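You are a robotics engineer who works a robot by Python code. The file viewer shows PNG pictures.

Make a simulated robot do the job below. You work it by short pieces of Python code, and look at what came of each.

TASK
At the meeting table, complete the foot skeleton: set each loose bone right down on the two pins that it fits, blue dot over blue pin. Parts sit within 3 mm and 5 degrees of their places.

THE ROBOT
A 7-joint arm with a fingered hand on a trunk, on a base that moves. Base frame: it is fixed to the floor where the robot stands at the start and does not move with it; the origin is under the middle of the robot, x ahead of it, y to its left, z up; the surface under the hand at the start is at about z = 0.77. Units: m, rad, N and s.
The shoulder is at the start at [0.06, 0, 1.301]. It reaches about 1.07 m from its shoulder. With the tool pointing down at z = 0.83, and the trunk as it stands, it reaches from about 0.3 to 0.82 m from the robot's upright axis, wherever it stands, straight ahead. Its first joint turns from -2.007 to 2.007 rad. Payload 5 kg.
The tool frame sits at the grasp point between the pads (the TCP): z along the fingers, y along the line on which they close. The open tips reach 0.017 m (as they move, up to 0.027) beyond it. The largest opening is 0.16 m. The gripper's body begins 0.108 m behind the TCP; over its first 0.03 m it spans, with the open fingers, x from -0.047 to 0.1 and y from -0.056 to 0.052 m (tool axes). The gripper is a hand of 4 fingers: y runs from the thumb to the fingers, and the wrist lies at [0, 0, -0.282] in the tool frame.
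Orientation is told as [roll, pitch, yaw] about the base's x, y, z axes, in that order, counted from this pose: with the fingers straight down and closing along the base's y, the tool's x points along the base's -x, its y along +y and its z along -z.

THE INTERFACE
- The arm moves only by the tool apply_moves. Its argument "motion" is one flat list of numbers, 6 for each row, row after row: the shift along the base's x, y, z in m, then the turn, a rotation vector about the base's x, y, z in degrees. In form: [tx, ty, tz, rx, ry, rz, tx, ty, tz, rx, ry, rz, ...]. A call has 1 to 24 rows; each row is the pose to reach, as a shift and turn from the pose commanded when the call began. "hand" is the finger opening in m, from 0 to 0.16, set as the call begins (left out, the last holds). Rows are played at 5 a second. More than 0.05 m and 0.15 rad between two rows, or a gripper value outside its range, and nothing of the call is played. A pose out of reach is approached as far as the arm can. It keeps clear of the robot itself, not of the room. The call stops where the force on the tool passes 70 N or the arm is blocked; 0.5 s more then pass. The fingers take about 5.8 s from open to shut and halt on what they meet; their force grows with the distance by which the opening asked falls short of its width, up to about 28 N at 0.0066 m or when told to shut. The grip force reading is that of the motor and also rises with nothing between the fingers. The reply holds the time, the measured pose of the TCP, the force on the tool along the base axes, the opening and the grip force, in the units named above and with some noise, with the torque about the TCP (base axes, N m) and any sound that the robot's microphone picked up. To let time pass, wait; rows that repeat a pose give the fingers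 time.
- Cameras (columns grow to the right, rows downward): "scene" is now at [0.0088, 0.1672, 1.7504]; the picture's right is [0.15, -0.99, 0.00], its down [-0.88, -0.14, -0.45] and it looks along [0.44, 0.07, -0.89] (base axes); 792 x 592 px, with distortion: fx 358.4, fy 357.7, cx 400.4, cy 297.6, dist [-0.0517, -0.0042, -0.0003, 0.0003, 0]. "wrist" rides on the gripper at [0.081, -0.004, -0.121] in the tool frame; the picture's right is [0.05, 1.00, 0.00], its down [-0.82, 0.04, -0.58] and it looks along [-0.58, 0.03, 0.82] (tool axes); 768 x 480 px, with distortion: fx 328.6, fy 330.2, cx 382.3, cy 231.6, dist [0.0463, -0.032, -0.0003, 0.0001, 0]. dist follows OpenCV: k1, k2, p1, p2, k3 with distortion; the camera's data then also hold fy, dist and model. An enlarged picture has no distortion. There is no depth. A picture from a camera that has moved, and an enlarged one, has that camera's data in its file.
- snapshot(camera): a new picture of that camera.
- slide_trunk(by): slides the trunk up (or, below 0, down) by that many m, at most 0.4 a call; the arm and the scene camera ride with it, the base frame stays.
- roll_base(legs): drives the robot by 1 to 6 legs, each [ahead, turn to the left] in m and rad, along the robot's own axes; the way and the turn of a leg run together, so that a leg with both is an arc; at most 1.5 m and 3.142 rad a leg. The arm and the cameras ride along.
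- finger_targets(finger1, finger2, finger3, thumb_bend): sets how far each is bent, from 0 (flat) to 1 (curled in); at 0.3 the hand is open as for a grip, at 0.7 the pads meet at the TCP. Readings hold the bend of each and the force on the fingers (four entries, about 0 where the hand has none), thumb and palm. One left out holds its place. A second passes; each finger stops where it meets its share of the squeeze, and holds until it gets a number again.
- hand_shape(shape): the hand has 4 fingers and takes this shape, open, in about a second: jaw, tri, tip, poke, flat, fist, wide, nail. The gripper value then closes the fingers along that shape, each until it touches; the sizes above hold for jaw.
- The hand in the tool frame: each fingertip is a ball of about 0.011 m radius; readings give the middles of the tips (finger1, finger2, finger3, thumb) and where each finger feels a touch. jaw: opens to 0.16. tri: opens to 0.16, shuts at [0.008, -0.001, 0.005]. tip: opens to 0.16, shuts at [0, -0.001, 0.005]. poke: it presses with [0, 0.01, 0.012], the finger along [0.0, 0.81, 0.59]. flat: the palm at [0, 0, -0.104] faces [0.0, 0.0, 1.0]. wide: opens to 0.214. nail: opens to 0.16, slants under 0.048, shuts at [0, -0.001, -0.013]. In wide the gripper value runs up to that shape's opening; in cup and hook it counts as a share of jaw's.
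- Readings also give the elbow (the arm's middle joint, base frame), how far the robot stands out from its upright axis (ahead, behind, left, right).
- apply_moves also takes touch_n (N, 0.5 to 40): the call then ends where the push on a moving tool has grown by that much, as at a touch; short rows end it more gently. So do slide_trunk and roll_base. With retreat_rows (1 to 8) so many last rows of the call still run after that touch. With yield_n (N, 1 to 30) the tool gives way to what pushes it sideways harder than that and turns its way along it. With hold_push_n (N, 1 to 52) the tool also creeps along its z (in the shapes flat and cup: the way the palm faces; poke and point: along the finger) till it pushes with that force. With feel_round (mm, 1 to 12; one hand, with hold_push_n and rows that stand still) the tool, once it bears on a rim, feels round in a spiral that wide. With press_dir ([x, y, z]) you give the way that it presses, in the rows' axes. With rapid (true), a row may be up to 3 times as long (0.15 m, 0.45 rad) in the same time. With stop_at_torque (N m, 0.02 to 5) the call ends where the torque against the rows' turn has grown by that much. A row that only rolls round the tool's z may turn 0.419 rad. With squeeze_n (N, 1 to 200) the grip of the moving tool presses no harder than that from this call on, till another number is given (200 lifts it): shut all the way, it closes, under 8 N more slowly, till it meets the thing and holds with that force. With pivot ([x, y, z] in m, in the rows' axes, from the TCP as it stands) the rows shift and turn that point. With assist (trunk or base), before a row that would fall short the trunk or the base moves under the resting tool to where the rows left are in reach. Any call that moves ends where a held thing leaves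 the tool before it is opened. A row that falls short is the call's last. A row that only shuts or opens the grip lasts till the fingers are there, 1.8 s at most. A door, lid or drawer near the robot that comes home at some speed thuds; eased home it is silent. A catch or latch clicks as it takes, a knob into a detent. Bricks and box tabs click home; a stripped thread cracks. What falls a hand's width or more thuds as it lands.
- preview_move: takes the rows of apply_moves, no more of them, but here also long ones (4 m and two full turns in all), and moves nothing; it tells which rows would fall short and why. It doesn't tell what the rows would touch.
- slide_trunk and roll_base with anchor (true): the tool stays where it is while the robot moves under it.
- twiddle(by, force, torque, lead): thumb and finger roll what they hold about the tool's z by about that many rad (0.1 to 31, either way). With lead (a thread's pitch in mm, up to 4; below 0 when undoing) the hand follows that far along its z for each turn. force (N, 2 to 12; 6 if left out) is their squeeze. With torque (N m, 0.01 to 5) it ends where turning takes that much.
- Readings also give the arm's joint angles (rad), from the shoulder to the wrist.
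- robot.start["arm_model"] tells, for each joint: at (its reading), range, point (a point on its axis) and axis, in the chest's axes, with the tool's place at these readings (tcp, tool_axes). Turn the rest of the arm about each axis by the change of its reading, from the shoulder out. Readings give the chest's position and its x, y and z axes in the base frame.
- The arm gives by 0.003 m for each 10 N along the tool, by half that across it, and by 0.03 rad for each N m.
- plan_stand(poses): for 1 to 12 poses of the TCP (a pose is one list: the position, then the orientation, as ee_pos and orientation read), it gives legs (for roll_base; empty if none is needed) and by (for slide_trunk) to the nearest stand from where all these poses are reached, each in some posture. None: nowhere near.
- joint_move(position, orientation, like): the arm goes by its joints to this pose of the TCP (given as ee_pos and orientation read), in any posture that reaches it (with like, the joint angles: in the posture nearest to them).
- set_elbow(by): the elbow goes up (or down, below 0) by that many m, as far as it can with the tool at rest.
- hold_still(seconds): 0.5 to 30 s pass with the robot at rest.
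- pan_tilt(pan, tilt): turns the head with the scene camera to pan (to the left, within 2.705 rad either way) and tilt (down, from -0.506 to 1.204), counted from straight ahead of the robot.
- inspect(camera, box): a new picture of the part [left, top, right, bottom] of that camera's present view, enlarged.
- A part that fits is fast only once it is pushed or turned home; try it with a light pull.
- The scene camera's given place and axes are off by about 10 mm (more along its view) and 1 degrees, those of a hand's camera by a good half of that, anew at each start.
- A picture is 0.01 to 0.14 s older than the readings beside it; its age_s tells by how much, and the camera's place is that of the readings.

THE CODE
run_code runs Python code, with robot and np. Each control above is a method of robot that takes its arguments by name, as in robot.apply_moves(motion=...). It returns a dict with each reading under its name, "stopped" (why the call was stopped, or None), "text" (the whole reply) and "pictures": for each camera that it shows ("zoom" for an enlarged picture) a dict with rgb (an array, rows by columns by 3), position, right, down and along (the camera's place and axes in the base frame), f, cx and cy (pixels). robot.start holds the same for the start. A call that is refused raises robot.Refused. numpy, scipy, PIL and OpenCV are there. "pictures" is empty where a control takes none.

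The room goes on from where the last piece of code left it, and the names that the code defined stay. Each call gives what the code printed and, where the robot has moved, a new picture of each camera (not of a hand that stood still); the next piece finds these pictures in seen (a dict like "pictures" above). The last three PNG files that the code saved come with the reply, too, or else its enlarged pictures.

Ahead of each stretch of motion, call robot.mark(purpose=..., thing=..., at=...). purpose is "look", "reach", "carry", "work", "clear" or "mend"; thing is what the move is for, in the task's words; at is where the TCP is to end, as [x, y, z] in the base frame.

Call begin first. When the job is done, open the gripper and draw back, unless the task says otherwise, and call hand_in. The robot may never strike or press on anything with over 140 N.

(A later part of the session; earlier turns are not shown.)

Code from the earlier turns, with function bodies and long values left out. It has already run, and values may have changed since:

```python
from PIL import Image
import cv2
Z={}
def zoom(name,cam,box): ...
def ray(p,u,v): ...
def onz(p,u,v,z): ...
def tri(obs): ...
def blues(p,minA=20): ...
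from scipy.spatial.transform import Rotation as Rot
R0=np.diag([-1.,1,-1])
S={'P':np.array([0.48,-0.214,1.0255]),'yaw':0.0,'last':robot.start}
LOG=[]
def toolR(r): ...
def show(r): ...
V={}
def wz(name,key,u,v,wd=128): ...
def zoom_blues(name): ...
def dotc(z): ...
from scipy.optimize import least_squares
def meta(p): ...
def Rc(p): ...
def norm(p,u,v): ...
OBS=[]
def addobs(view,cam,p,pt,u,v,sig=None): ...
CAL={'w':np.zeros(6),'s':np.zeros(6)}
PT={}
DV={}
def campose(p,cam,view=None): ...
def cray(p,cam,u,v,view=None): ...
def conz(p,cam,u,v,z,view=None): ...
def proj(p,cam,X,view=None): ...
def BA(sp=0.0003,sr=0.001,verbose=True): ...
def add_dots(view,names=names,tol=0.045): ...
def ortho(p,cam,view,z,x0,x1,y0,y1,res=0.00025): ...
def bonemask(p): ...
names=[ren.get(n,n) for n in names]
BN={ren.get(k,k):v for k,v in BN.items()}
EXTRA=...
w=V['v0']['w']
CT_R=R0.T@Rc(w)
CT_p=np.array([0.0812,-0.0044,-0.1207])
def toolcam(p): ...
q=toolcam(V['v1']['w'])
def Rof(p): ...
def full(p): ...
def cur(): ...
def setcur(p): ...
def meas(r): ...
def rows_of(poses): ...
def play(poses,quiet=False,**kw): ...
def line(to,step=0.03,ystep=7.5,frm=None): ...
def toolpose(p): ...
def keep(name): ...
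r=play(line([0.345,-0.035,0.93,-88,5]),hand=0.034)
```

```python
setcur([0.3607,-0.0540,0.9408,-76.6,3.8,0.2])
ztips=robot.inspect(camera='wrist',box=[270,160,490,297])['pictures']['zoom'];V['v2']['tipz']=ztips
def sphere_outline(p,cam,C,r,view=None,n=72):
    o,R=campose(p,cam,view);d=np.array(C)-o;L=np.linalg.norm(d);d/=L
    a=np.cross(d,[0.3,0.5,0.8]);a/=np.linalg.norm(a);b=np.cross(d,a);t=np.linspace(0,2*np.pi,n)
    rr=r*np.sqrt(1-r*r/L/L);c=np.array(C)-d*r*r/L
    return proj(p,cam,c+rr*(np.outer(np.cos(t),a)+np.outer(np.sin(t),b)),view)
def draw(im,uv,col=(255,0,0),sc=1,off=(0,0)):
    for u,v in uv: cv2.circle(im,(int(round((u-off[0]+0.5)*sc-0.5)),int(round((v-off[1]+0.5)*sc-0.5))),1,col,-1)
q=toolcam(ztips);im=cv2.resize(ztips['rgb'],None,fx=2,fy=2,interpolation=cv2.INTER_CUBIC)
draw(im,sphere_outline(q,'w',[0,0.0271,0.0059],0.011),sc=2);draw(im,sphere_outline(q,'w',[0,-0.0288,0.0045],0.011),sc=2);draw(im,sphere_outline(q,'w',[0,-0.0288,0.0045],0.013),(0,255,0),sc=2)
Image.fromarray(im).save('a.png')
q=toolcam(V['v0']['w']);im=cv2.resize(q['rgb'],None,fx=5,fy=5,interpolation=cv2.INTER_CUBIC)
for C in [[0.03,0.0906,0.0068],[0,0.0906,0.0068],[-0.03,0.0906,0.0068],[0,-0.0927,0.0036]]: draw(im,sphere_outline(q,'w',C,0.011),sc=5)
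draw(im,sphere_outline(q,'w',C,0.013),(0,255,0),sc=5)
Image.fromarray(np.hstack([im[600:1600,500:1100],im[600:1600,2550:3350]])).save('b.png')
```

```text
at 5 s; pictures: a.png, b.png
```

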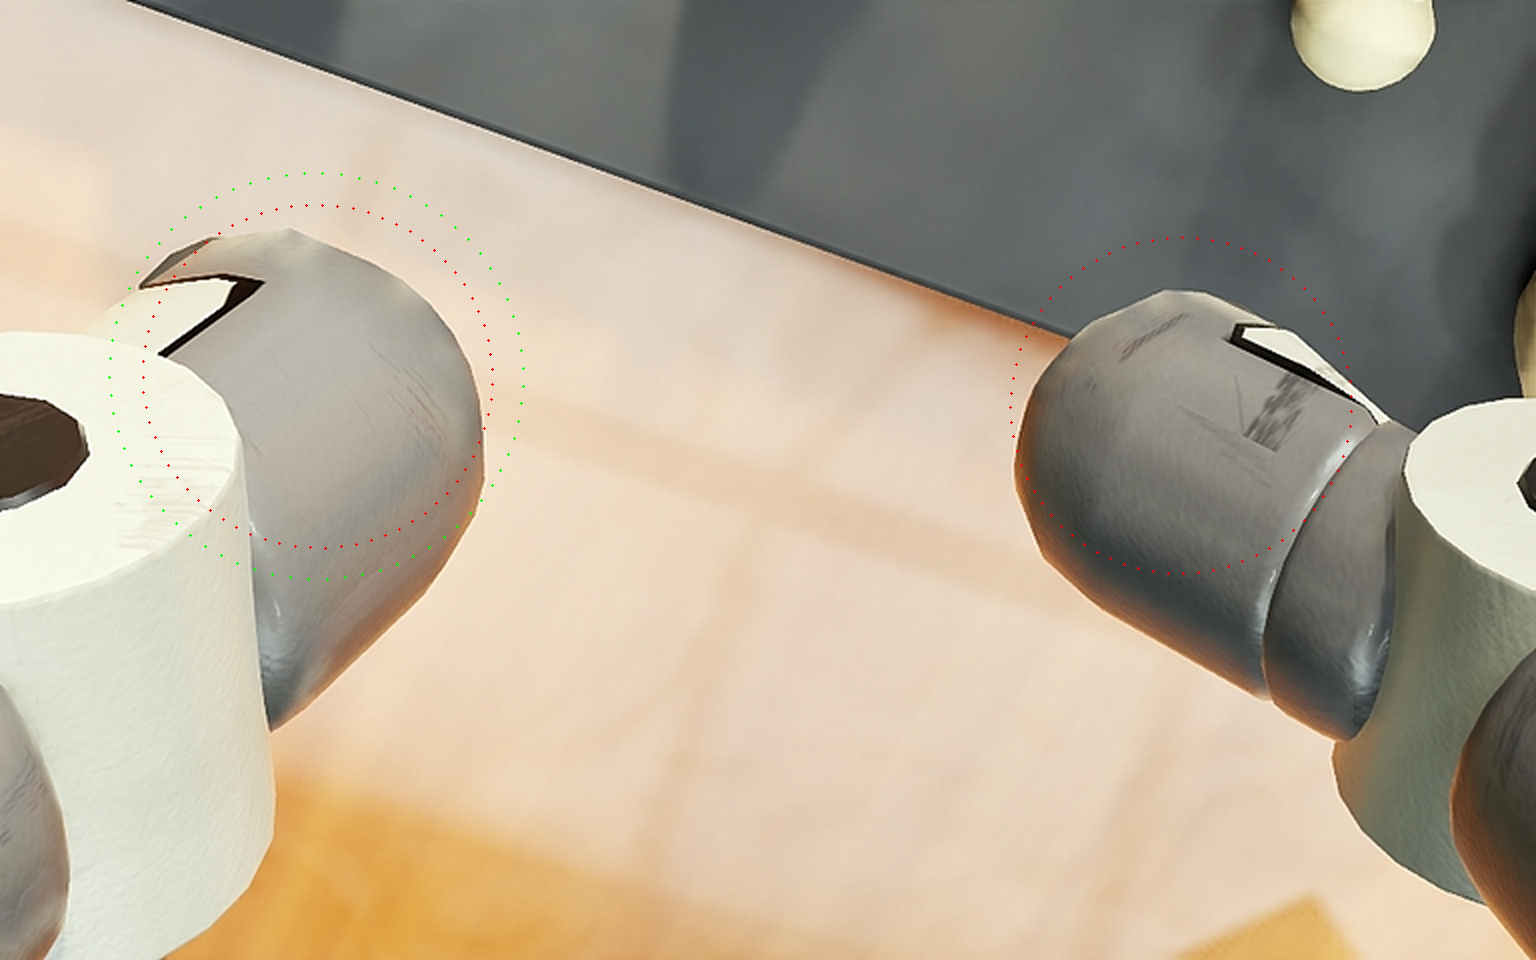

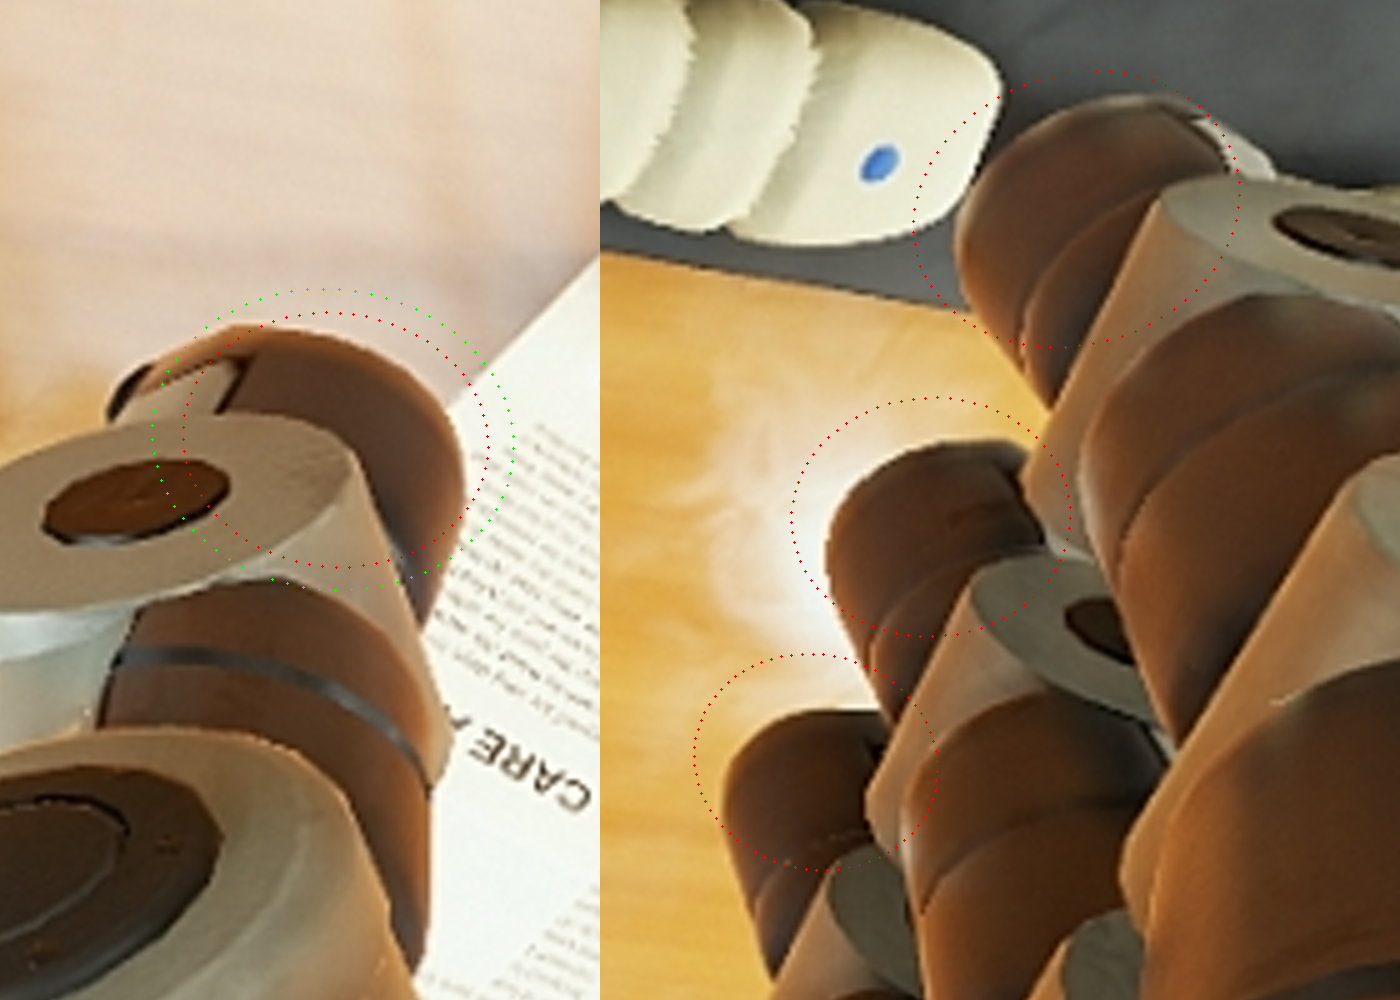

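```python
TIPOBS=[]
def tipobs(p,pts,C,r,sc,off):
    for u,v in pts: TIPOBS.append((norm(p,(u+off[0]+0.5)/sc-0.5,(v+off[1]+0.5)/sc-0.5),np.array(C),r))
tipobs(ztips,[(1014,467),(1030,390),(1085,323),(1165,290),(1041,553)],[0,0.0271,0.0059],0.011,2,(0,0))
tipobs(ztips,[(289,228),(404,277),(463,360),(484,450)],[0,-0.0288,0.0045],0.0125,2,(0,0))
w0=V['v0']['w']
tipobs(w0,[(240,325),(330,345),(425,400),(465,490)],[0,-0.0927,0.0036],0.0125,5,(500,600))
tipobs(w0,[(953,235),(975,175),(1040,120),(1140,94)],[0.03,0.0906,0.0065],0.011,5,(1950,600))
tipobs(w0,[(826,555),(845,495),(905,450),(980,440)],[0,0.0906,0.0065],0.011,5,(1950,600))
tipobs(w0,[(723,795),(745,740),(810,710)],[-0.03,0.0906,0.0065],0.011,5,(1950,600))
TD=np.array([[*t[0],1] for t in TIPOBS]);TD/=np.linalg.norm(TD,axis=1,keepdims=True);TC=np.array([t[1] for t in TIPOBS]);TR=np.array([t[2] for t in TIPOBS])
def tipres(cw):
    o=CT_p+CT_R@cw[:3];R=CT_R@Rot.from_rotvec(cw[3:]).as_matrix()
    return np.linalg.norm(np.cross(TC-o,TD@R.T),axis=1)-TR
def tipterm(D,cw,cs):
    e=tipres(cw);th=TR>0.012;m1=e[th].mean();m2=e[~th].mean()
    return np.r_[(e-np.where(th,m1,m2))/0.0007,m1/0.001,(m2+0.0003)/0.0007]
EXTRA=EXTRA[:1]+[tipterm]
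addobs('s0','s',Z['m2'],'mc_fr',783,208,0.0005);addobs('v0','w',Z['w2'],'mc_fr',8,417,0.0015)
BA();print(tipres(CAL['w'])*1e3)
print(conz(V['v2']['z']['corner'],'w',380,244,PT['mc_fr'][2],'v2'),conz(Z['mat0'],'s',694,565,PT['mc_fr'][2],'s0'))
for tgt in ([0.322,-0.031,0.83,-102,8],[0.322,-0.031,0.82,-102,6],[0.322,-0.031,0.79,-102,8]):
    print(robot.preview_move(motion=rows_of(line(tgt,0.02)))['text'])
```

```text
chi2 23.0 dof 52
w [ 2.172  -1.4802  6.013   9.5482  1.5932  1.2147] +- [0.7218 0.5618 0.7052 2.8698 2.9821 3.1102]
s [-12.9551   4.5062  19.5117  -6.9365  -6.6696  25.6338] +- [5.0407 5.5329 3.5258 5.226  4.9137 3.6403]
s0 [ 0.    0.01 -0.02  0.06  0.03 -0.07]
v0 [ 0.04  0.    0.04  0.2  -0.17 -0.12]
v1 [-0.   -0.02  0.08  0.15 -0.05 -0.4 ]
v2 [-0.04  0.   -0.11  0.04  0.35  0.54]
d_M1 [0.3299 0.0041 0.8056] [0.7 0.6 1.6] 2
d_M2 [0.4162 0.1728 0.7998] [1.1 1.  1.6] 1
d_M3 [0.5384 0.1145 0.8001] [0.9 0.9 1.6] 2
d_M4 [0.3301 0.0614 0.7998] [0.9 0.8 1.6] 1
d_M5 [0.469  0.1175 0.7998] [0.8 0.8 1.6] 3
d_T1 [0.4828 0.1796 0.8031] [1.  1.1 1.7] 2
d_T2 [ 0.3798 -0.0608  0.7976] [0.5 0.6 1.4] 3
d_T3 [0.355  0.2472 0.7976] [1.4 1.3 1.5] 1
d_T4 [ 0.4506 -0.0242  0.7978] [0.5 0.5 1.4] 4
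d_T5 [0.4067 0.1052 0.7976] [0.9 0.8 1.5] 2
d_mid [ 0.5194 -0.0209  0.8129] [0.6 0.5 1.3] 4
d_talus [0.544  0.1865 0.817 ] [1.1 1.1 1.7] 2
mc_fr [ 0.5455 -0.1344  0.7799] [1.1 0.7 2.1] 2
[-0.5692 -0.6151 -0.5412 -0.3426 -0.455   0.0371 -0.382  -0.6387 -0.2012  0.5635 -0.4704 -0.0383  0.5512 -0.2845 -0.0467 -0.1207 -0.0961 -0.6625 -0.5466
 -0.6088 -0.6795 -0.6939 -0.7052 -1.2977]
[ 0.2795 -0.1017  0.7799] [ 0.2803 -0.1018  0.7799]
would fall short: row 1, 2, 3, 4, 5, 6 (row 1: joint 4 at its end (1 is at the shoulder); short by 0.01 m and 0.035 rad; the last pose is in reach with the trunk moved by 0.05 m; with assist the robot looks for a place from which the rows are in reach)
fingertips at the last pose, as now bent (base frame): [[0.447, -0.027, 0.862], [0.349, -0.037, 0.827], [0.435, -0.085, 0.862], [0.294, -0.025, 0.822]]
every row is in reach
fingertips at the last pose, as now bent (base frame): [[0.448, -0.027, 0.847], [0.348, -0.037, 0.816], [0.436, -0.086, 0.847], [0.294, -0.025, 0.813]]
every row is in reach
fingertips at the last pose, as now bent (base frame): [[0.447, -0.027, 0.822], [0.349, -0.037, 0.787], [0.435, -0.085, 0.822], [0.294, -0.025, 0.782]]
at 5 s; pictures: scene, wrist
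```

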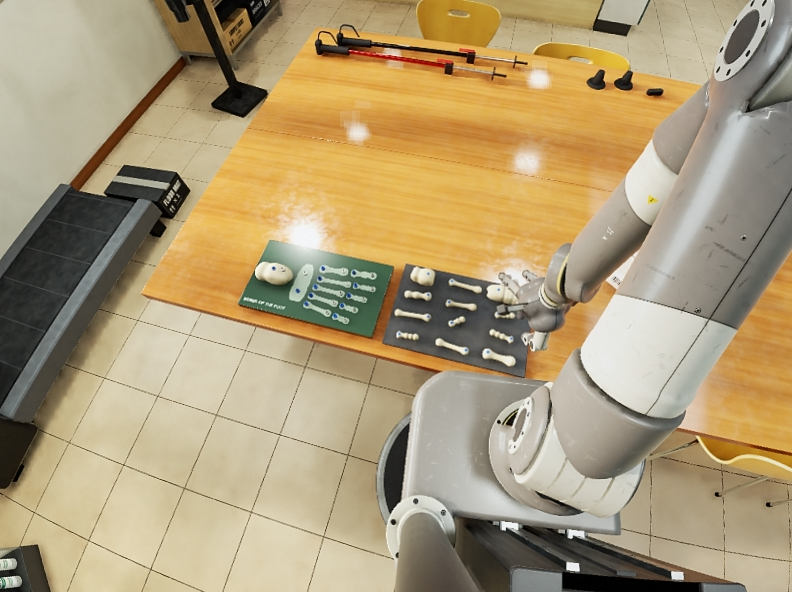

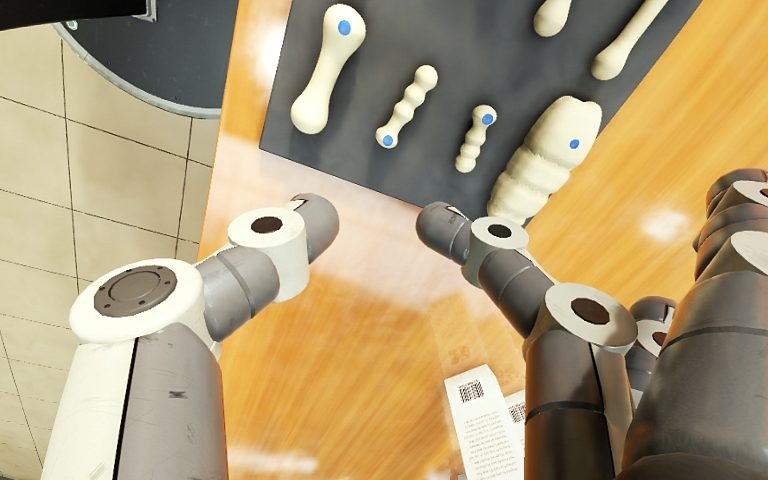

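```python
import time
def ok(poses):
    t=robot.preview_move(motion=rows_of(poses))['text']
    if 'every row is in reach' not in t: raise RuntimeError(t)
    return poses
r=play(ok(line([0.3235,-0.030,0.822,-102,5,0],0.02)))
```

```text
t 6.7 stop None | pos [ 0.3222 -0.0301  0.8216] rpy [   5.04    0.06 -101.87] F [0.2, -0.5, 0.3] T [0.0, 0.0, 0.02] w 0.034 g 0.1
   ff [0.0, 0.0, 0.0, 0.0, 0.0, 0.0] tips [[0.0304, 0.1249, -0.0144], [0.0, 0.0271, 0.0059], [-0.0299, 0.1253, -0.0156], [0.0009, -0.028, 0.0045]] q [0.469, 1.026, 0.291, 2.525, 0.642, -0.616, -0.398] chest [-0.0004, 0.0009, 1.3009]
at 7 s; pictures: scene, wrist
```

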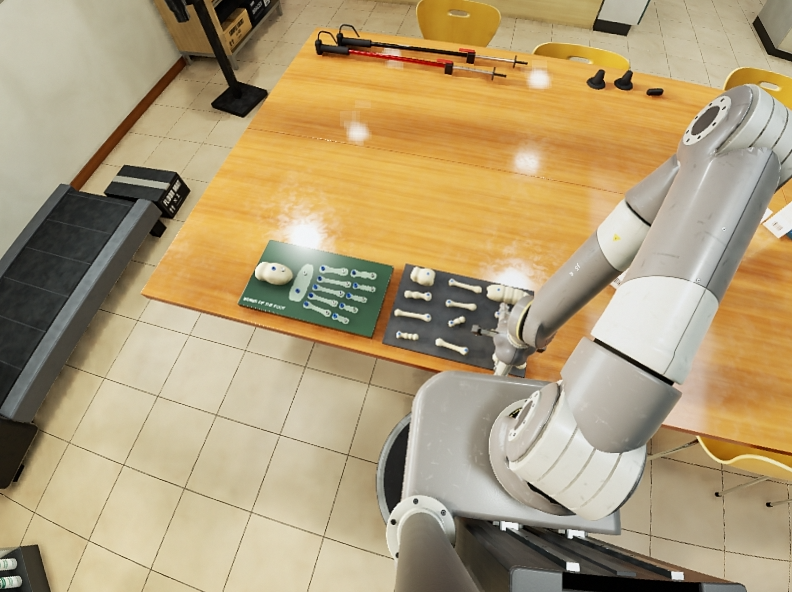

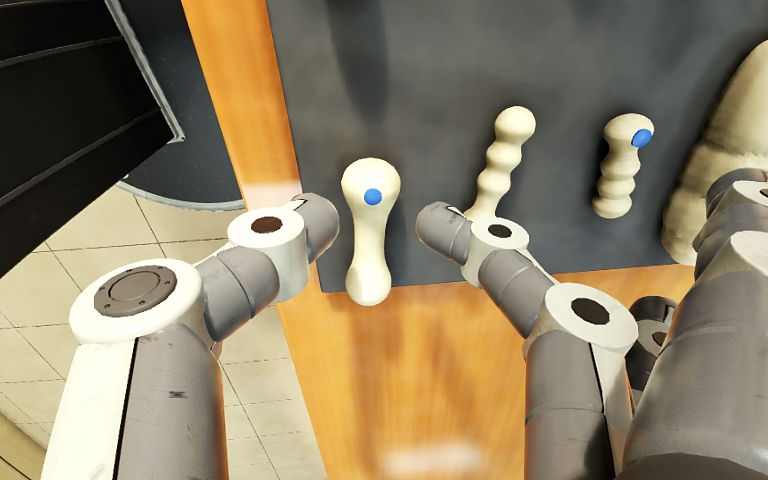

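```python
keep('v3');zoom_blues('v3');add_dots('v3',names)
zb=wz('v3','M1',370,231,270);zc=wz('v3','corner',322,292)
addobs('s0','s',Z['mat0'],'mc_nr',694,565,0.0007);addobs('v2','w',V['v2']['z']['corner'],'mc_nr',380,244,0.0015)
BA()
from scipy import ndimage as ndi
class Bone:
    # surface of revolution about x (0 at the blue dot), z scaled by k; dot at (0,0,hd)
    def __init__(s,prof,k,hd): s.prof=prof;s.k=k;s.hd=hd
def Tm(x):  # x: pos3, yaw, roll, pitch (deg)
    return np.array(x[:3]),Rof(x).as_matrix()
def render(B,x,p,cam,view,sc=2):
    t,R=Tm(x);H,W=p['rgb'].shape[:2];m=np.zeros((H*sc,W*sc),np.uint8);a=np.linspace(0,2*np.pi,40,endpoint=False)
    P=np.stack([np.repeat(B.prof[:,:1],40,1),np.outer(B.prof[:,1],np.cos(a)),B.k*np.outer(B.prof[:,1],np.sin(a))],-1)
    uv=((proj(p,cam,P.reshape(-1,3)@R.T+t,view)+0.5)*sc-0.5).reshape(-1,40,2)
    for i in range(len(uv)-1): cv2.fillConvexPoly(m,cv2.convexHull((np.vstack(uv[i:i+2])*16).round().astype(np.int32)),1,shift=4)
    return m
def outline(B,x,p,cam,view,n=260):
    m=render(B,x,p,cam,view);c=max(cv2.findContours(m,cv2.RETR_EXTERNAL,cv2.CHAIN_APPROX_NONE)[0],key=len)[:,0].astype(float)
    c=ndi.gaussian_filter1d(c,5,axis=0,mode='wrap');t=np.roll(c,-3,0)-np.roll(c,3,0);t/=np.linalg.norm(t,axis=1,keepdims=True)+1e-9
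    nn=np.c_[-t[:,1],t[:,0]]
    if ((c-c.mean(0))*nn).sum()<0: nn=-nn
    i=np.linspace(0,len(c)-1,n).astype(int);return (c[i]+0.5)/2-0.5,nn[i]
def edges(p,c,nn,rad,thr=4):
    im=cv2.GaussianBlur(p['rgb'].astype(np.float32),(0,0),0.8);ts=np.arange(-rad-5,rad+5.01,0.5)
    P=c[:,None]+ts[None,:,None]*nn[:,None];I_=cv2.remap(im,P[...,0].astype(np.float32),P[...,1].astype(np.float32),cv2.INTER_LINEAR,borderMode=cv2.BORDER_REPLICATE)
    g=np.linalg.norm(np.gradient(I_,0.5,axis=1),axis=2)/1.73
    ins=np.roll(I_,7,1);R_,G_,B_=ins[...,0],ins[...,1],ins[...,2]
    isb=(R_>85)&(G_/(R_+1)>0.84)&(G_/(R_+1)<1.03)&(R_-B_>8)&(B_/(R_+1)>0.45)
    sc=g*isb*np.exp(-0.5*(ts/rad)**2)[None]*(abs(ts)<=rad)[None];j=sc.argmax(1);ii=np.arange(len(c));j=np.clip(j,3,len(ts)-4)
    w=np.stack([g[ii,j+d] for d in range(-3,4)],1)**2;tt=ts[j]+0.5*(w*np.arange(-3,4)).sum(1)/(w.sum(1)+1e-9)
    E=c+tt[:,None]*nn;H,W=im.shape[:2]
    good=(sc.max(1)>thr)&(E[:,0]>2)&(E[:,1]>2)&(E[:,0]<W-3)&(E[:,1]<H-3)
    return E[good]
def rays(p,cam,view,E):
    o,R=campose(p,cam,view);d=np.c_[(E[:,0]-p['cx'])/p['f'],(E[:,1]-p['cy'])/p['f'],np.ones(len(E))]@R.T
    return o,d/np.linalg.norm(d,axis=1,keepdims=True)
def to2(X,x,k):
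    t,R=Tm(x);Y=(X-t)@R;return np.stack([Y[...,0],np.hypot(Y[...,1],Y[...,2]/k)],-1)
def sdf2(Q,prof):
    a=prof[:-1];e=prof[1:]-a;L2=(e*e).sum(1);d=Q[:,None]-a[None];u=np.clip((d*e).sum(2)/L2,0,1);v=d-u[...,None]*e;D=np.linalg.norm(v,axis=2);j=D.argmin(1);ii=np.arange(len(Q))
    nv=pnormals(prof);nj=nv[j]*(1-u[ii,j])[:,None]+nv[j+1]*u[ii,j][:,None]
    return D[ii,j]*np.sign((v[ii,j]*nj).sum(1))
def pnormals(prof):
    t=np.gradient(prof,axis=0);t/=np.linalg.norm(t,axis=1,keepdims=True);n=np.c_[-t[:,1],t[:,0]];n[0]=[-1,0];n[-1]=[1,0];return n
def tangentpts(B,x,o,d):
    t,R=Tm(x);a=R[:,0];w=o-t;ad=d@a;t0=(ad*(w@a)-d@w)/(1-ad**2)
    for span,n in ((0.02,27),(0.0015,11)):
        T=t0[:,None]+np.linspace(-span,span,n);X=o+T[...,None]*d[:,None];s=sdf2(to2(X.reshape(-1,3),x,B.k),B.prof).reshape(T.shape);t0=T[np.arange(len(T)),s.argmin(1)]
    return o+t0[:,None]*d
def resample(prof,n):
    L=np.r_[0,np.cumsum(np.linalg.norm(np.diff(prof,axis=0),axis=1))];u=np.linspace(0,L[-1],n);return np.c_[np.interp(u,L,prof[:,0]),np.interp(u,L,prof[:,1])]
def fitbone(B,x,views,shape=False,prior=None,rads=(3,2,1,0.6,0.5),verbose=True,dots=True):
    x=np.array(x,float);xp=x.copy();prior=np.array(prior if prior is not None else [0.01,0.01,0.01,10,10,10])
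    for rad in rads:
        XX=[];DD=[];sg=[]
        for p,cam,view in views:
            o,_=campose(p,cam,view);t,R=Tm(x);pxmm=p['f']/np.linalg.norm(t-o)/1000
            c,nn=outline(B,x,p,cam,view);E=edges(p,c,nn,max(2.5,rad*pxmm));o,d=rays(p,cam,view,E);XX.append(tangentpts(B,x,o,d));sg+=[0.0002]*len(E)
            uv=proj(p,cam,t+R[:,2]*B.hd,view);ds=[q for q in dotc(p) if np.hypot(q[0]-uv[0],q[1]-uv[1])<5*pxmm]
            if ds and dots: q=max(ds,key=lambda q:q[2]);DD.append(rays(p,cam,view,np.array([q[:2]])))
        X=np.vstack(XX);sg=np.array(sg);p0=B.prof.copy();nv=pnormals(p0)
        def f(y):
            xx=y[:6]*[1e-3,1e-3,1e-3,1,1,1];k,hd,pr=(y[6],y[7]*1e-3,p0+nv*y[8:,None]*1e-3) if shape else (B.k,B.hd,p0)
            e=sdf2(to2(X,xx,k),pr)/sg;e=np.sign(e)*np.sqrt(np.log1p(e*e))*0.5
            t,R=Tm(xx);out=[e,(xx-xp)/prior]+[np.cross(t+R[:,2]*hd-o,d[0])/0.00012 for o,d in DD]
            if shape: out+=[(np.diff(pr,2,axis=0)*nv[1:-1]).sum(1)/0.0012,[(k-1)/0.1]]
            return np.concatenate(out)
        y0=x*[1e3,1e3,1e3,1,1,1]
        if shape: y0=np.r_[y0,B.k,B.hd*1e3,np.zeros(len(p0))]
        s=least_squares(f,y0,max_nfev=12,diff_step=None);y=s.x;x=y[:6]*[1e-3,1e-3,1e-3,1,1,1]
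        if shape: B.k=y[6];B.hd=y[7]*1e-3;B.prof=resample(p0+nv*y[8:,None]*1e-3,len(p0)) if rad>0.9 else p0+nv*y[8:,None]*1e-3
    e=sdf2(to2(X,x,B.k),B.prof);sd=np.sqrt(np.diag(np.linalg.pinv(s.jac.T@s.jac)))[:6]
    if verbose: print('pose',x,'sd',sd.round(2),'k %.3f hd %.2f'%(B.k,B.hd*1e3),'mad %.3f'%(np.median(abs(e))*1e3),'n',len(e),'dots',len(DD),'ends %.1f %.1f'%(B.prof[0,0]*1e3,B.prof[-1,0]*1e3))
    return x
def overlay(B,x,views,fn='a.png',extra=None):
    ims=[]
    for p,cam,view in views:
        im=p['rgb'].copy();c,_=outline(B,x,p,cam,view,120);draw(im,c);t,R=Tm(x);draw(im,[proj(p,cam,t+R[:,2]*B.hd,view)])
        if extra is not None: draw(im,proj(p,cam,np.array(extra),view),(255,0,255))
        ims.append(cv2.copyMakeBorder(im,0,592-im.shape[0],0,792-im.shape[1],cv2.BORDER_CONSTANT))
    if len(ims)>1 and len(ims)%2: ims.append(ims[0]*0)
    Image.fromarray(ims[0] if len(ims)==1 else np.vstack([np.hstack(ims[i:i+2]) for i in range(0,len(ims),2)])).save(fn)
ZM=0.779
def initbone(n):
    p=Z['mat0'];m=bonemask(p);_,l=cv2.connectedComponents(m);D=PT['d_'+n];u,v=proj(p,'s',D,'s0');hd=(D[2]-ZM)/2;zc=D[2]-hd
    c=max(cv2.findContours((l==l[int(v),int(u)]).astype(np.uint8),cv2.RETR_EXTERNAL,cv2.CHAIN_APPROX_NONE)[0],key=len)[:,0]
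    X=np.array([conz(p,'s',a_,b_,zc,'s0') for a_,b_ in c])[:,:2]-D[:2];y=np.radians(BN[n]['yaw']);d=np.array([np.cos(y),np.sin(y)]);s=X@d;t=X@[-d[1],d[0]]
    ss=np.linspace(s.min(),s.max(),80);r=np.array([np.ptp(t[abs(s-q)<0.0008])/2*0.92 for q in ss]);r[0]=r[-1]=0
    pr=resample(np.c_[ss,r],int(np.ptp(s)/0.002)+12);pr[1:-1]=ndi.gaussian_filter1d(pr,0.8,axis=0)[1:-1]
    return Bone(pr,1.0,hd),np.array([D[0],D[1],zc,BN[n]['yaw'],0,0])
MB={};XB={}
MB['M1'],x=initbone('M1')
vs=[(Z['m4'],'s','s0'),(V['v2']['z']['M1'],'w','v2'),(zb,'w','v3')]
t0=time.time();XB['M1']=fitbone(MB['M1'],x,vs,shape=True,prior=[0.01,0.01,0.01,10,3,3]);print(time.time()-t0)
overlay(MB['M1'],XB['M1'],vs);print((MB['M1'].prof*1e3).round(1).T)
```

```text
v3 tool by cam [   0.3229   -0.0297    0.8224 -101.9564    5.0821   -0.0313] cmd [   0.3235   -0.03      0.822  -102.        5.        0.    ] scene [0.0085 0.1672 1.7502]
chi2 483.1 dof 57
w [ 1.794  -1.9371  5.6946  7.9349  4.7035  3.229 ] +- [0.6693 0.5446 0.6775 2.6373 2.7908 2.5771]
s [  6.243   -1.163   16.1535 -11.6909 -25.6682  28.5308] +- [5.9286 5.4052 3.1072 5.114  5.8299 3.2811]
  big s0 d_M1 [ 7.4393 -8.814 ]
  big v2 d_M1 [-11.0923   4.5329]
s0 [ 0.01 -0.   -0.01  0.12  0.06 -0.05]
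v0 [ 0.07 -0.07 -0.05 -0.3  -0.39 -0.13]
v1 [-0.11  0.09  0.02  0.5   0.39 -0.46]
v2 [-0.45  0.13  0.01  0.61  1.15  1.99]
v3 [ 0.48 -0.14  0.04 -0.98 -1.23 -1.23]
d_M1 [0.3253 0.0043 0.8538] [0.6 0.7 1.4] 3
d_M2 [0.4165 0.1731 0.8011] [0.9 0.8 1.3] 1
d_M3 [0.5384 0.1153 0.8011] [0.8 0.7 1.3] 2
d_M4 [0.3304 0.0611 0.8011] [0.7 0.7 1.3] 1
d_M5 [0.4689 0.118  0.8011] [0.7 0.6 1.2] 3
d_T1 [0.4828 0.1802 0.8045] [0.8 0.8 1.3] 2
d_T2 [ 0.3797 -0.06    0.7986] [0.4 0.5 1.1] 3
d_T3 [0.3554 0.2474 0.7986] [1.1 1.  1.3] 1
d_T4 [ 0.4507 -0.0233  0.7979] [0.4 0.4 1. ] 5
d_T5 [0.4067 0.1056 0.7986] [0.7 0.6 1.2] 2
d_mid [ 0.5195 -0.0201  0.8133] [0.5 0.5 1. ] 4
d_talus [0.544  0.1872 0.8183] [0.9 0.9 1.3] 2
mc_fr [ 0.5469 -0.1329  0.7765] [1.2 0.7 2.2] 2
mc_nr [ 0.2801 -0.1003  0.7824] [0.6 1.1 2.1] 2
code19:15: RuntimeWarning: invalid value encountered in cast
  for i in range(len(uv)-1): cv2.fillConvexPoly(m,cv2.convexHull((np.vstack(uv[i:i+2])*16).round().astype(np.int32)),1,shift=4)
pose [  0.3261  -0.0014   0.8128 -99.5582   2.0338   0.3415] sd [1.82 8.88 9.66 4.96 2.31 2.97] k 0.988 hd 30.98 mad 2.757 n 8 dots 1 ends -77.8 924.8
22.988353490829468
[[ -77.8 -159.3 -174.6 -183.4 -192.1 -200.9 -209.7 -218.5 -227.3 -236.1 -244.8 -253.6 -262.4 -271.6 -279.  -276.7 -275.  -273.3 -271.6 -269.9 -268.2 -266.5
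  -264.8 -263.1 -261.5 -259.8 -258.1 -256.4 -254.7 -253.  -251.3 -249.6 -248.  -246.3 -244.6 -242.9 -241.2 -239.5 -237.8 -236.2 -234.5 -232.8 -231.1 -229.4
  -227.7 -226.  -224.8 -225.7 -225.7 -219.  -212.6 -206.1 -199.6 -193.1 -186.6 -180.1 -173.6 -167.1 -160.6 -154.1 -147.7 -145.6 -143.  -140.7 -136.6 -132.4
  -128.3 -124.1 -120.  -115.9 -111.7 -107.6 -103.4  -99.1  -94.6  -90.   -85.6  -81.1  -76.2  -71.2  -66.2  -61.3  -56.2  -51.2  -46.2  -41.2  -36.   -30.1
   -23.5  -16.9  -10.9   -5.     1.6    8.5   15.    21.1   26.6   31.8   36.6   41.    44.6   47.7   50.7   53.3   55.6   57.8   59.7   61.5   63.1   64.6
    65.1   64.1   62.    55.    48.7   49.9   50.4   52.6   54.8   56.9   58.9   59.9   61.5   63.5   66.1   69.    71.6   74.    76.7   79.2   80.3   80.
    80.8   84.3   87.9   91.5   95.2   98.6  101.9  105.3  108.8  112.4  116.5  120.9  125.5  130.4  135.6  141.9  148.7  155.2  161.4  166.9  172.6  178.3
   184.   189.7  195.5  201.2  207.   212.8  213.3  215.2  211.   208.5  201.   193.5  186.   178.5  170.9  163.4  155.9  148.3  140.7  133.1  125.4  117.7
   110.1  102.3   94.6   86.9   79.2   71.6   64.    56.5   49.2   42.1   35.2   28.5   21.8   15.     8.2    1.3   -5.7  -12.7  -19.7  -26.8  -33.8  -40.8
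   -47.8  -54.6  -61.4  -68.1  -74.7  -81.2  -87.6  -93.9 -100.1 -106.2 -112.1 -118.  -123.8 -129.5 -135.1 -140.7 -146.2 -151.7 -157.2 -162.6 -168.  -173.4
  -178.8 -184.2 -189.7 -195.1 -200.6 -206.1 -211.7 -217.3 -222.9 -228.5 -234.2 -240.  -245.8 -251.7 -257.5 -263.5 -269.5 -275.6 -281.7 -287.8 -294.  -300.3
  -306.6 -313.  -319.4 -325.9 -332.5 -339.1 -345.7 -352.4 -359.2 -366.  -372.9 -379.8 -386.8 -393.9 -401.  -408.1 -415.3 -422.5 -429.8 -437.1 -444.4 -451.8
  -459.3 -466.8 -474.3 -481.8 -489.4 -497.  -504.6 -512.2 -519.9 -527.6 -535.3 -543.  -550.7 -558.5 -566.2 -574.  -581.7 -589.5 -597.3 -605.  -612.8 -620.6
  -628.4 -636.2 -634.9  924.8]
 [   0.   -73.8  -79.6  -80.   -80.4  -80.8  -81.2  -81.5  -81.9  -82.3  -82.7  -83.1  -83.5  -84.3  -83.5  -75.1  -68.2  -61.6  -55.   -48.4  -41.8  -35.2
   -28.6  -22.   -15.4   -8.7   -2.1    4.5   11.1   17.7   24.3   30.9   37.5   44.1   50.7   57.4   64.    70.6   77.2   83.8   90.4   97.   103.6  110.2
   116.8  123.4  128.6  128.9  129.8  132.   134.2  136.3  138.5  140.7  142.9  145.1  147.2  149.4  151.6  153.8  155.9  156.9  156.4  155.   149.5  143.9
   138.5  133.1  127.9  122.8  117.9  113.1  108.6  104.    99.4   94.8   90.6   86.6   82.5   78.5   74.8   71.3   68.1   65.1   62.3   59.9   57.7   55.9
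    54.3   53.2   52.5   52.2   52.4   53.2   54.5   56.3   58.5   61.4   64.8   68.7   72.6   76.8   81.8   87.    92.5   98.4  104.5  110.7  117.1  123.6
   124.8  125.4  124.4  124.5  124.4  123.7  123.1  120.1  113.4  107.   103.   101.    98.6   95.8   92.2   88.1   84.5   81.3   77.6   74.2   72.7   72.
    71.5   68.9   66.2   63.4   60.7   58.1   55.7   53.2   50.6   47.9   44.8   41.5   38.1   34.5   30.6   26.1   21.4   16.9   12.5    8.4    4.4    0.2
    -3.9   -8.1  -12.2  -16.4  -20.5  -24.7  -26.   -29.3  -28.5  -29.4  -28.1  -26.8  -25.5  -24.2  -22.9  -21.5  -20.2  -18.9  -17.5  -16.2  -14.8  -13.4
   -12.   -10.6   -9.2   -7.8   -6.4   -5.1   -3.7   -2.5   -1.3   -0.2    0.8    1.7    2.6    3.6    4.5    5.5    6.5    7.6    8.6    9.6   10.7   11.7
    12.7   13.6   14.6   15.5   16.3   17.1   17.9   18.7   19.4   20.1   20.7   21.4   22.    22.6   23.1   23.7   24.2   24.8   25.3   25.8   26.3   26.8
    27.4   27.9   28.4   28.9   29.4   30.    30.5   31.    31.5   32.1   32.6   33.1   33.6   34.1   34.7   35.2   35.7   36.2   36.7   37.2   37.7   38.2
    38.7   39.2   39.7   40.1   40.6   41.    41.5   41.9   42.4   42.8   43.2   43.6   44.    44.4   44.7   45.1   45.4   45.8   46.1   46.4   46.7   47.
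    47.3   47.6   47.9   48.1   48.4   48.6   48.8   49.    49.2   49.4   49.6   49.8   49.9   50.1   50.2   50.3   50.4   50.5   50.5   50.6   50.5   50.5
    50.5   50.4   53.7    0. ]]
at 7 s; pictures: a.png
```

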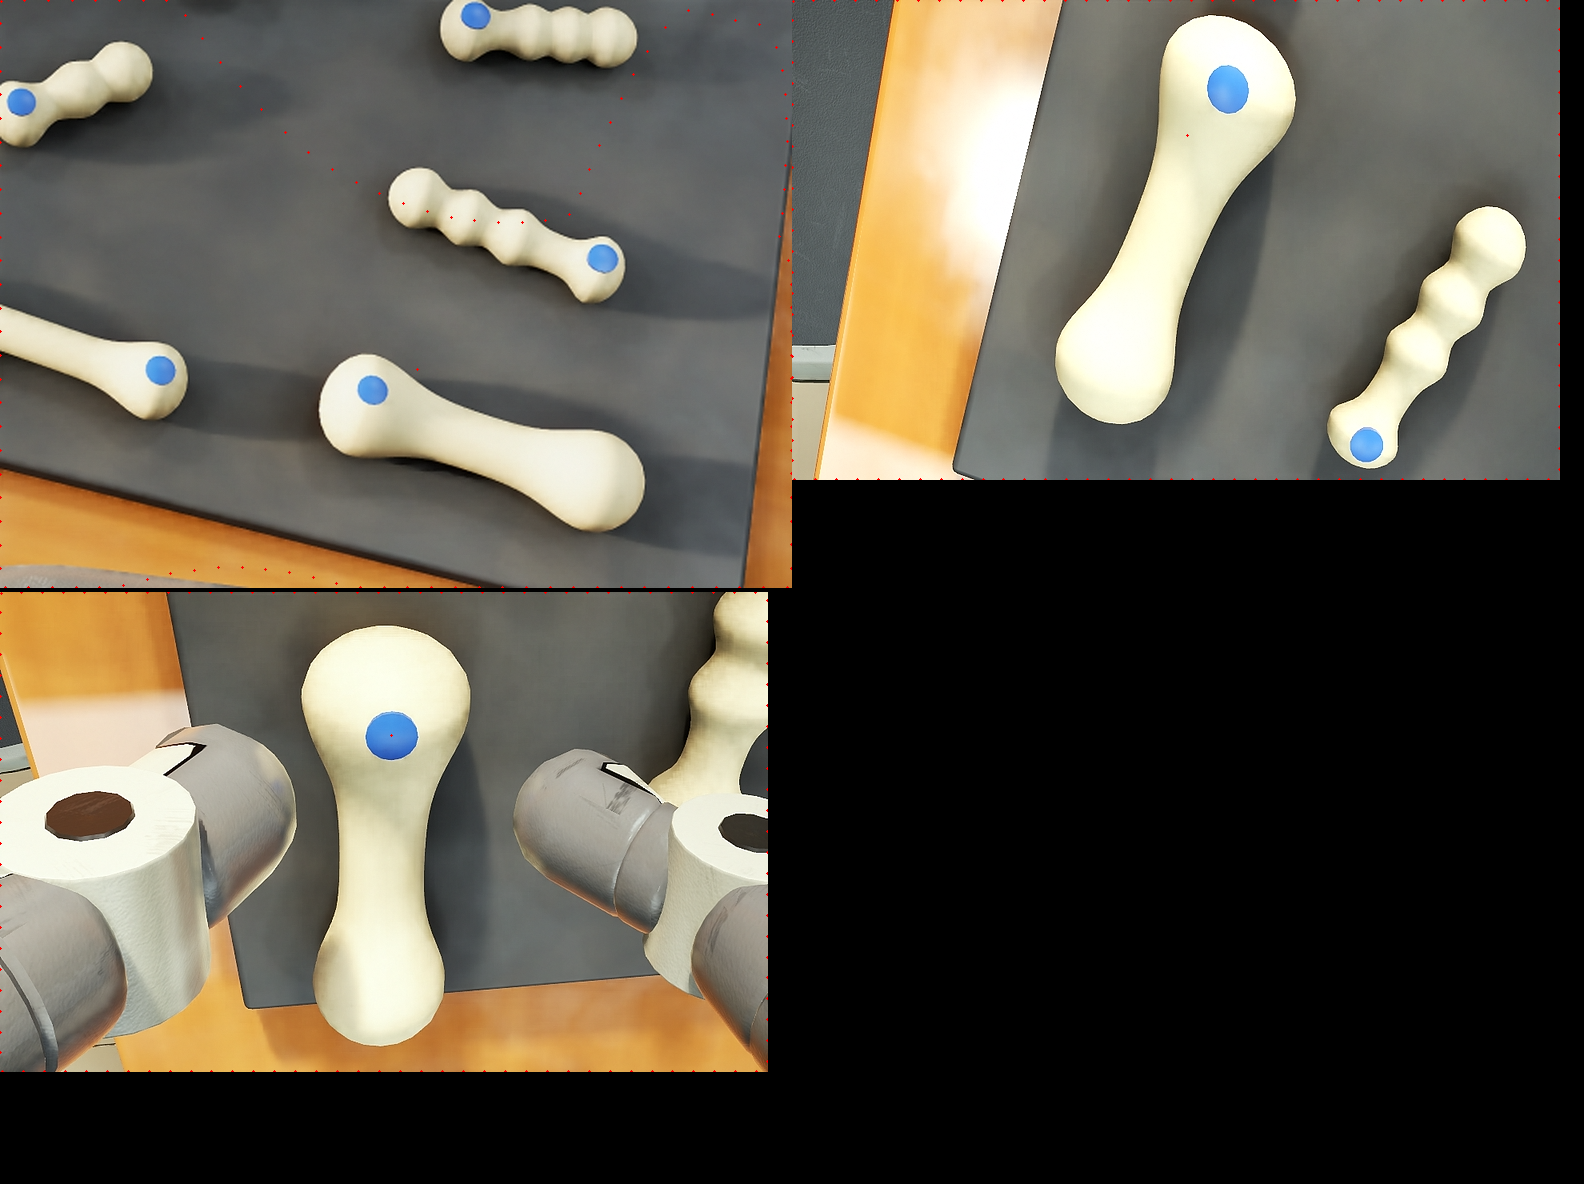

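```python
PT['d_M1']=np.array([0.3299,0.0041,0.8056]);DV.clear()
for k,z in V['v3']['z'].items(): print(k,dotc(z))
def add_dots(view,nms=None,tol=0.006):
    nms=nms or names;best={}
    OBS[:]=[o for o in OBS if not(o[0]==view and o[2].startswith('d_'))]
    for k,z in V[view]['z'].items():
        for u,v,A in dotc(z):
            dd={n:np.linalg.norm(conz(z,'w',u,v,PT['d_'+n][2])-PT['d_'+n]) for n in nms}
            n=min(dd,key=dd.get)
            if dd[n]<tol and (n not in best or A>best[n][3]): best[n]=(z,u,v,A)
    for n,(z,u,v,A) in best.items(): addobs(view,'w',z,'d_'+n,u,v)
    print(view,list(best))
add_dots('v3');addobs('v3','w',zb,'mc_nr',246,416,0.002)
BA()
MB['M1'],x=initbone('M1')
t0=time.time();XB['M1']=fitbone(MB['M1'],x,vs,shape=True,prior=[0.01,0.01,0.01,10,3,3]);print(time.time()-t0)
overlay(MB['M1'],XB['M1'],vs);print((MB['M1'].prof*1e3).round(1).T[:,:70])
```

```text
blue0 [(np.float64(381.98362548546237), np.float64(246.85819250551066), np.int32(9527))]
blue1 [(np.float64(388.6785512806048), np.float64(243.44138553537178), np.int32(8863))]
M1 [(np.float64(391.26110833749374), np.float64(143.43035446829757), np.int32(2003))]
corner []
v3 ['T4']
chi2 31.8 dof 57
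w [ 2.793  -1.0286  5.9788 13.0178 -0.9385  3.1124] +- [0.6578 0.528  0.6737 2.4841 2.7346 2.5067]
s [-15.7576   2.9102  17.6539  -7.9113  -5.1777  28.3867] +- [4.8962 5.2888 2.9589 5.0051 4.883  3.1638]
s0 [ 0.    0.01 -0.02  0.06  0.04 -0.08]
v0 [ 0.09 -0.04  0.1   0.43 -0.43 -0.33]
v1 [-0.01  0.05  0.03  0.14  0.01 -0.26]
v2 [-0.22  0.22 -0.15  0.68  0.96  0.4 ]
v3 [ 0.14 -0.24  0.03 -0.45 -0.24  0.17]
d_M1 [0.3297 0.0051 0.8044] [0.5 0.5 1.4] 2
d_M2 [0.4168 0.1742 0.7987] [0.9 0.7 1.3] 1
d_M3 [0.5391 0.1152 0.7989] [0.8 0.7 1.2] 2
d_M4 [0.3301 0.0626 0.7987] [0.7 0.6 1.3] 1
d_M5 [0.4696 0.1185 0.7987] [0.7 0.6 1.2] 3
d_T1 [0.4836 0.1807 0.8019] [0.8 0.8 1.3] 2
d_T2 [ 0.3795 -0.0602  0.7966] [0.4 0.5 1.1] 3
d_T3 [0.3555 0.249  0.7966] [1.1 0.9 1.2] 1
d_T4 [ 0.4506 -0.0236  0.7969] [0.4 0.4 1. ] 5
d_T5 [0.407  0.1064 0.7966] [0.7 0.6 1.1] 2
d_mid [ 0.5196 -0.0206  0.8119] [0.5 0.5 1. ] 4
d_talus [0.5451 0.1875 0.8156] [0.9 0.9 1.3] 2
mc_fr [ 0.5454 -0.1345  0.779 ] [1.  0.7 2. ] 2
mc_nr [ 0.2787 -0.1002  0.7802] [0.6 0.9 1.4] 3
pose [   0.3297    0.0051    0.7908 -102.3286    0.2526   -0.08  ] sd [0.05 0.11 0.2  0.07 0.52 0.28] k 0.972 hd 13.83 mad 0.028 n 539 dots 2 ends -11.7 79.1
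7.0289201736450195
[[-11.7 -11.5 -11.1 -10.7  -9.9  -8.9  -7.7  -6.3  -4.7  -2.9  -1.    0.9   2.8   4.7   6.6   8.4  10.2  12.   13.9  15.7  17.6  19.5  21.5  23.4  25.3  27.3
   29.2  31.2  33.1  35.1  37.   39.   40.9  42.9  44.8  46.7  48.6  50.5  52.4  54.2  56.1  57.9  59.8  61.6  63.6  65.5  67.4  69.3  71.2  72.9  74.4  75.7
   76.8  77.7  78.4  78.8  79.1]
 [  0.    1.9   3.9   5.7   7.5   9.2  10.8  12.1  13.2  13.9  14.4  14.4  14.1  13.7  13.1  12.4  11.7  11.   10.4   9.8   9.3   9.    8.6   8.4   8.3   8.2
    8.2   8.2   8.2   8.2   8.2   8.2   8.3   8.5   8.7   9.    9.3   9.8  10.4  11.   11.6  12.3  12.9  13.4  13.8  13.9  13.7  13.2  12.6  11.6  10.4   9.
    7.4   5.7   3.8   1.9   0. ]]
at 7 s; pictures: a.png
```

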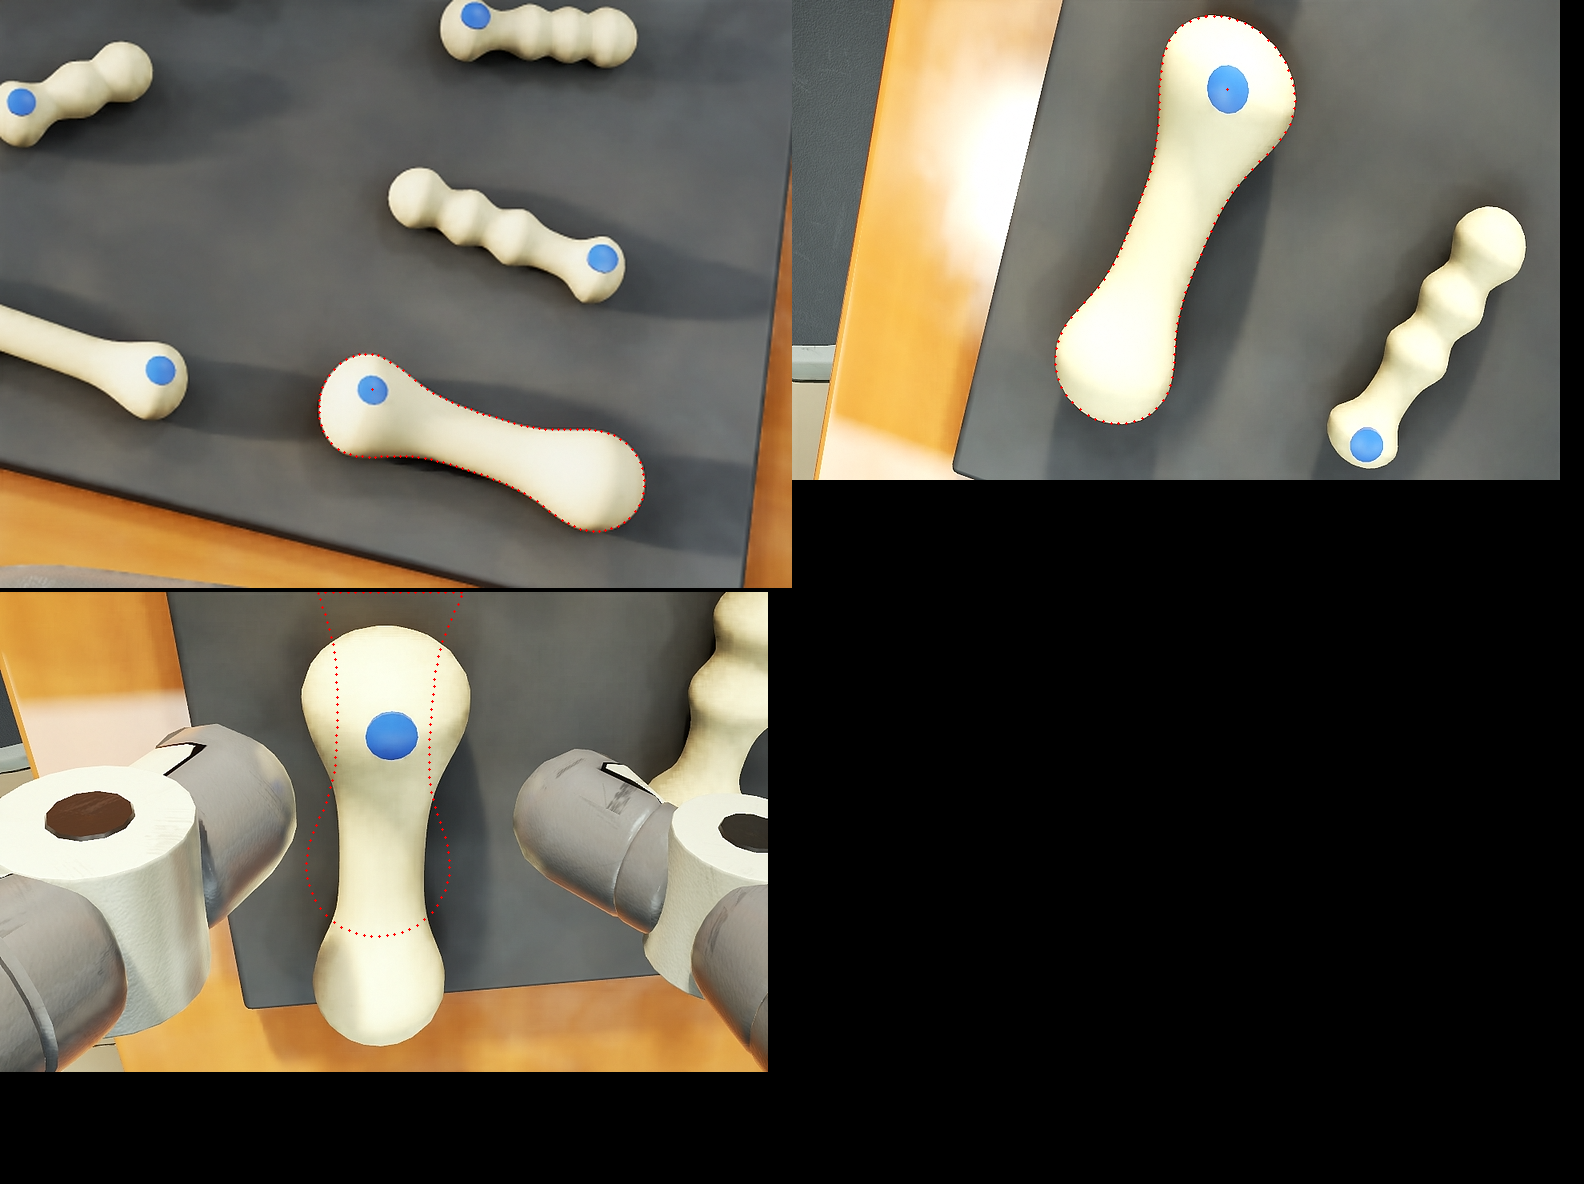

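```python
print(S['last']['text'])
D=conz(zb,'w',391.26,143.43,PT['d_M1'][2],'v3');print(D)
x=XB['M1'].copy();x[:2]=D[:2]
x=fitbone(MB['M1'],x,[(zb,'w','v3')]);overlay(MB['M1'],x,[(zb,'w','v3')])
x2=XB['M1'].copy();x2[:2]=D[:2]
x2=fitbone(MB['M1'],x2,[(zb,'w','v3')],prior=[0.01,0.01,0.0001,10,10,0.1])
zoom('mat1','scene',[375,255,545,382]);Image.fromarray(Z['mat1']['rgb']).save('b.png')
print(blues(Z['mat1']))
```

```text
time_s: 6.7
ee_pos: [0.3222, -0.0301, 0.8216]
orientation: [0.088, 0.001, -1.778]
ft_force: [0.2, -0.5, 0.3]
ft_torque: [0.0, 0.0, 0.02]
gripper_width: 0.034
grasp_force: 0.1
shape: tip
bend: [0.01, 0.62, 0.01, 0.61]
finger forces: [0.0, 0.0, 0.0, 0.0, 0.0, 0.0]
fingertips: [[0.0304, 0.1249, -0.0144], [0.0, 0.0271, 0.0059], [-0.0299, 0.1253, -0.0156], [0.0009, -0.028, 0.0045]]
joint angles: [0.469, 1.026, 0.291, 2.525, 0.642, -0.616, -0.398]
elbow: [0.3778, -0.1469, 1.4709]
joints allow a turn about the tool's z of: [4.189, -5.411]
trunk travel left (down, up): [-0.91, 0.08]
robot x, y, heading: [-0.002, 0.001, 0.0]
stands out: [0.466, 0.302, 0.345, 0.345]
chest position: [-0.0004, 0.0009, 1.3009]
chest axes: [[1.0, 0.0, 0.0001], [0.0, 1.0, 0.0], [-0.0001, 0.0, 1.0]]
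head pan, tilt: [0.154, 1.105]
[ 0.3237 -0.0236  0.8044]
pose [   0.3238   -0.0233    0.7914 -101.6519    0.1275   -0.402 ] sd [0.05 0.19 0.37 0.07 0.54 0.2 ] k 0.972 hd 13.83 mad 0.041 n 260 dots 1 ends -11.7 79.1
pose [   0.3237   -0.0236    0.7909 -101.6464    0.086    -0.2447] sd [0.05 0.08 0.09 0.08 0.54 0.09] k 0.972 hd 13.83 mad 0.065 n 260 dots 1 ends -11.7 79.1
[(np.float64(246.07), np.float64(87.47), 104), (np.float64(355.16), np.float64(120.01), 116), (np.float64(570.85), np.float64(159.93), 102), (np.float64(246.19), np.float64(182.9), 121), (np.float64(342.4), np.float64(215.69), 124), (np.float64(567.83), np.float64(269.42), 101), (np.float64(246.13), np.float64(282.38), 129), (np.float64(354.26), np.float64(310.78), 134), (np.float64(113.38), np.float64(362.07), 139), (np.float64(420.01), np.float64(437.87), 152)]
at 7 s; pictures: a.png, b.png
```

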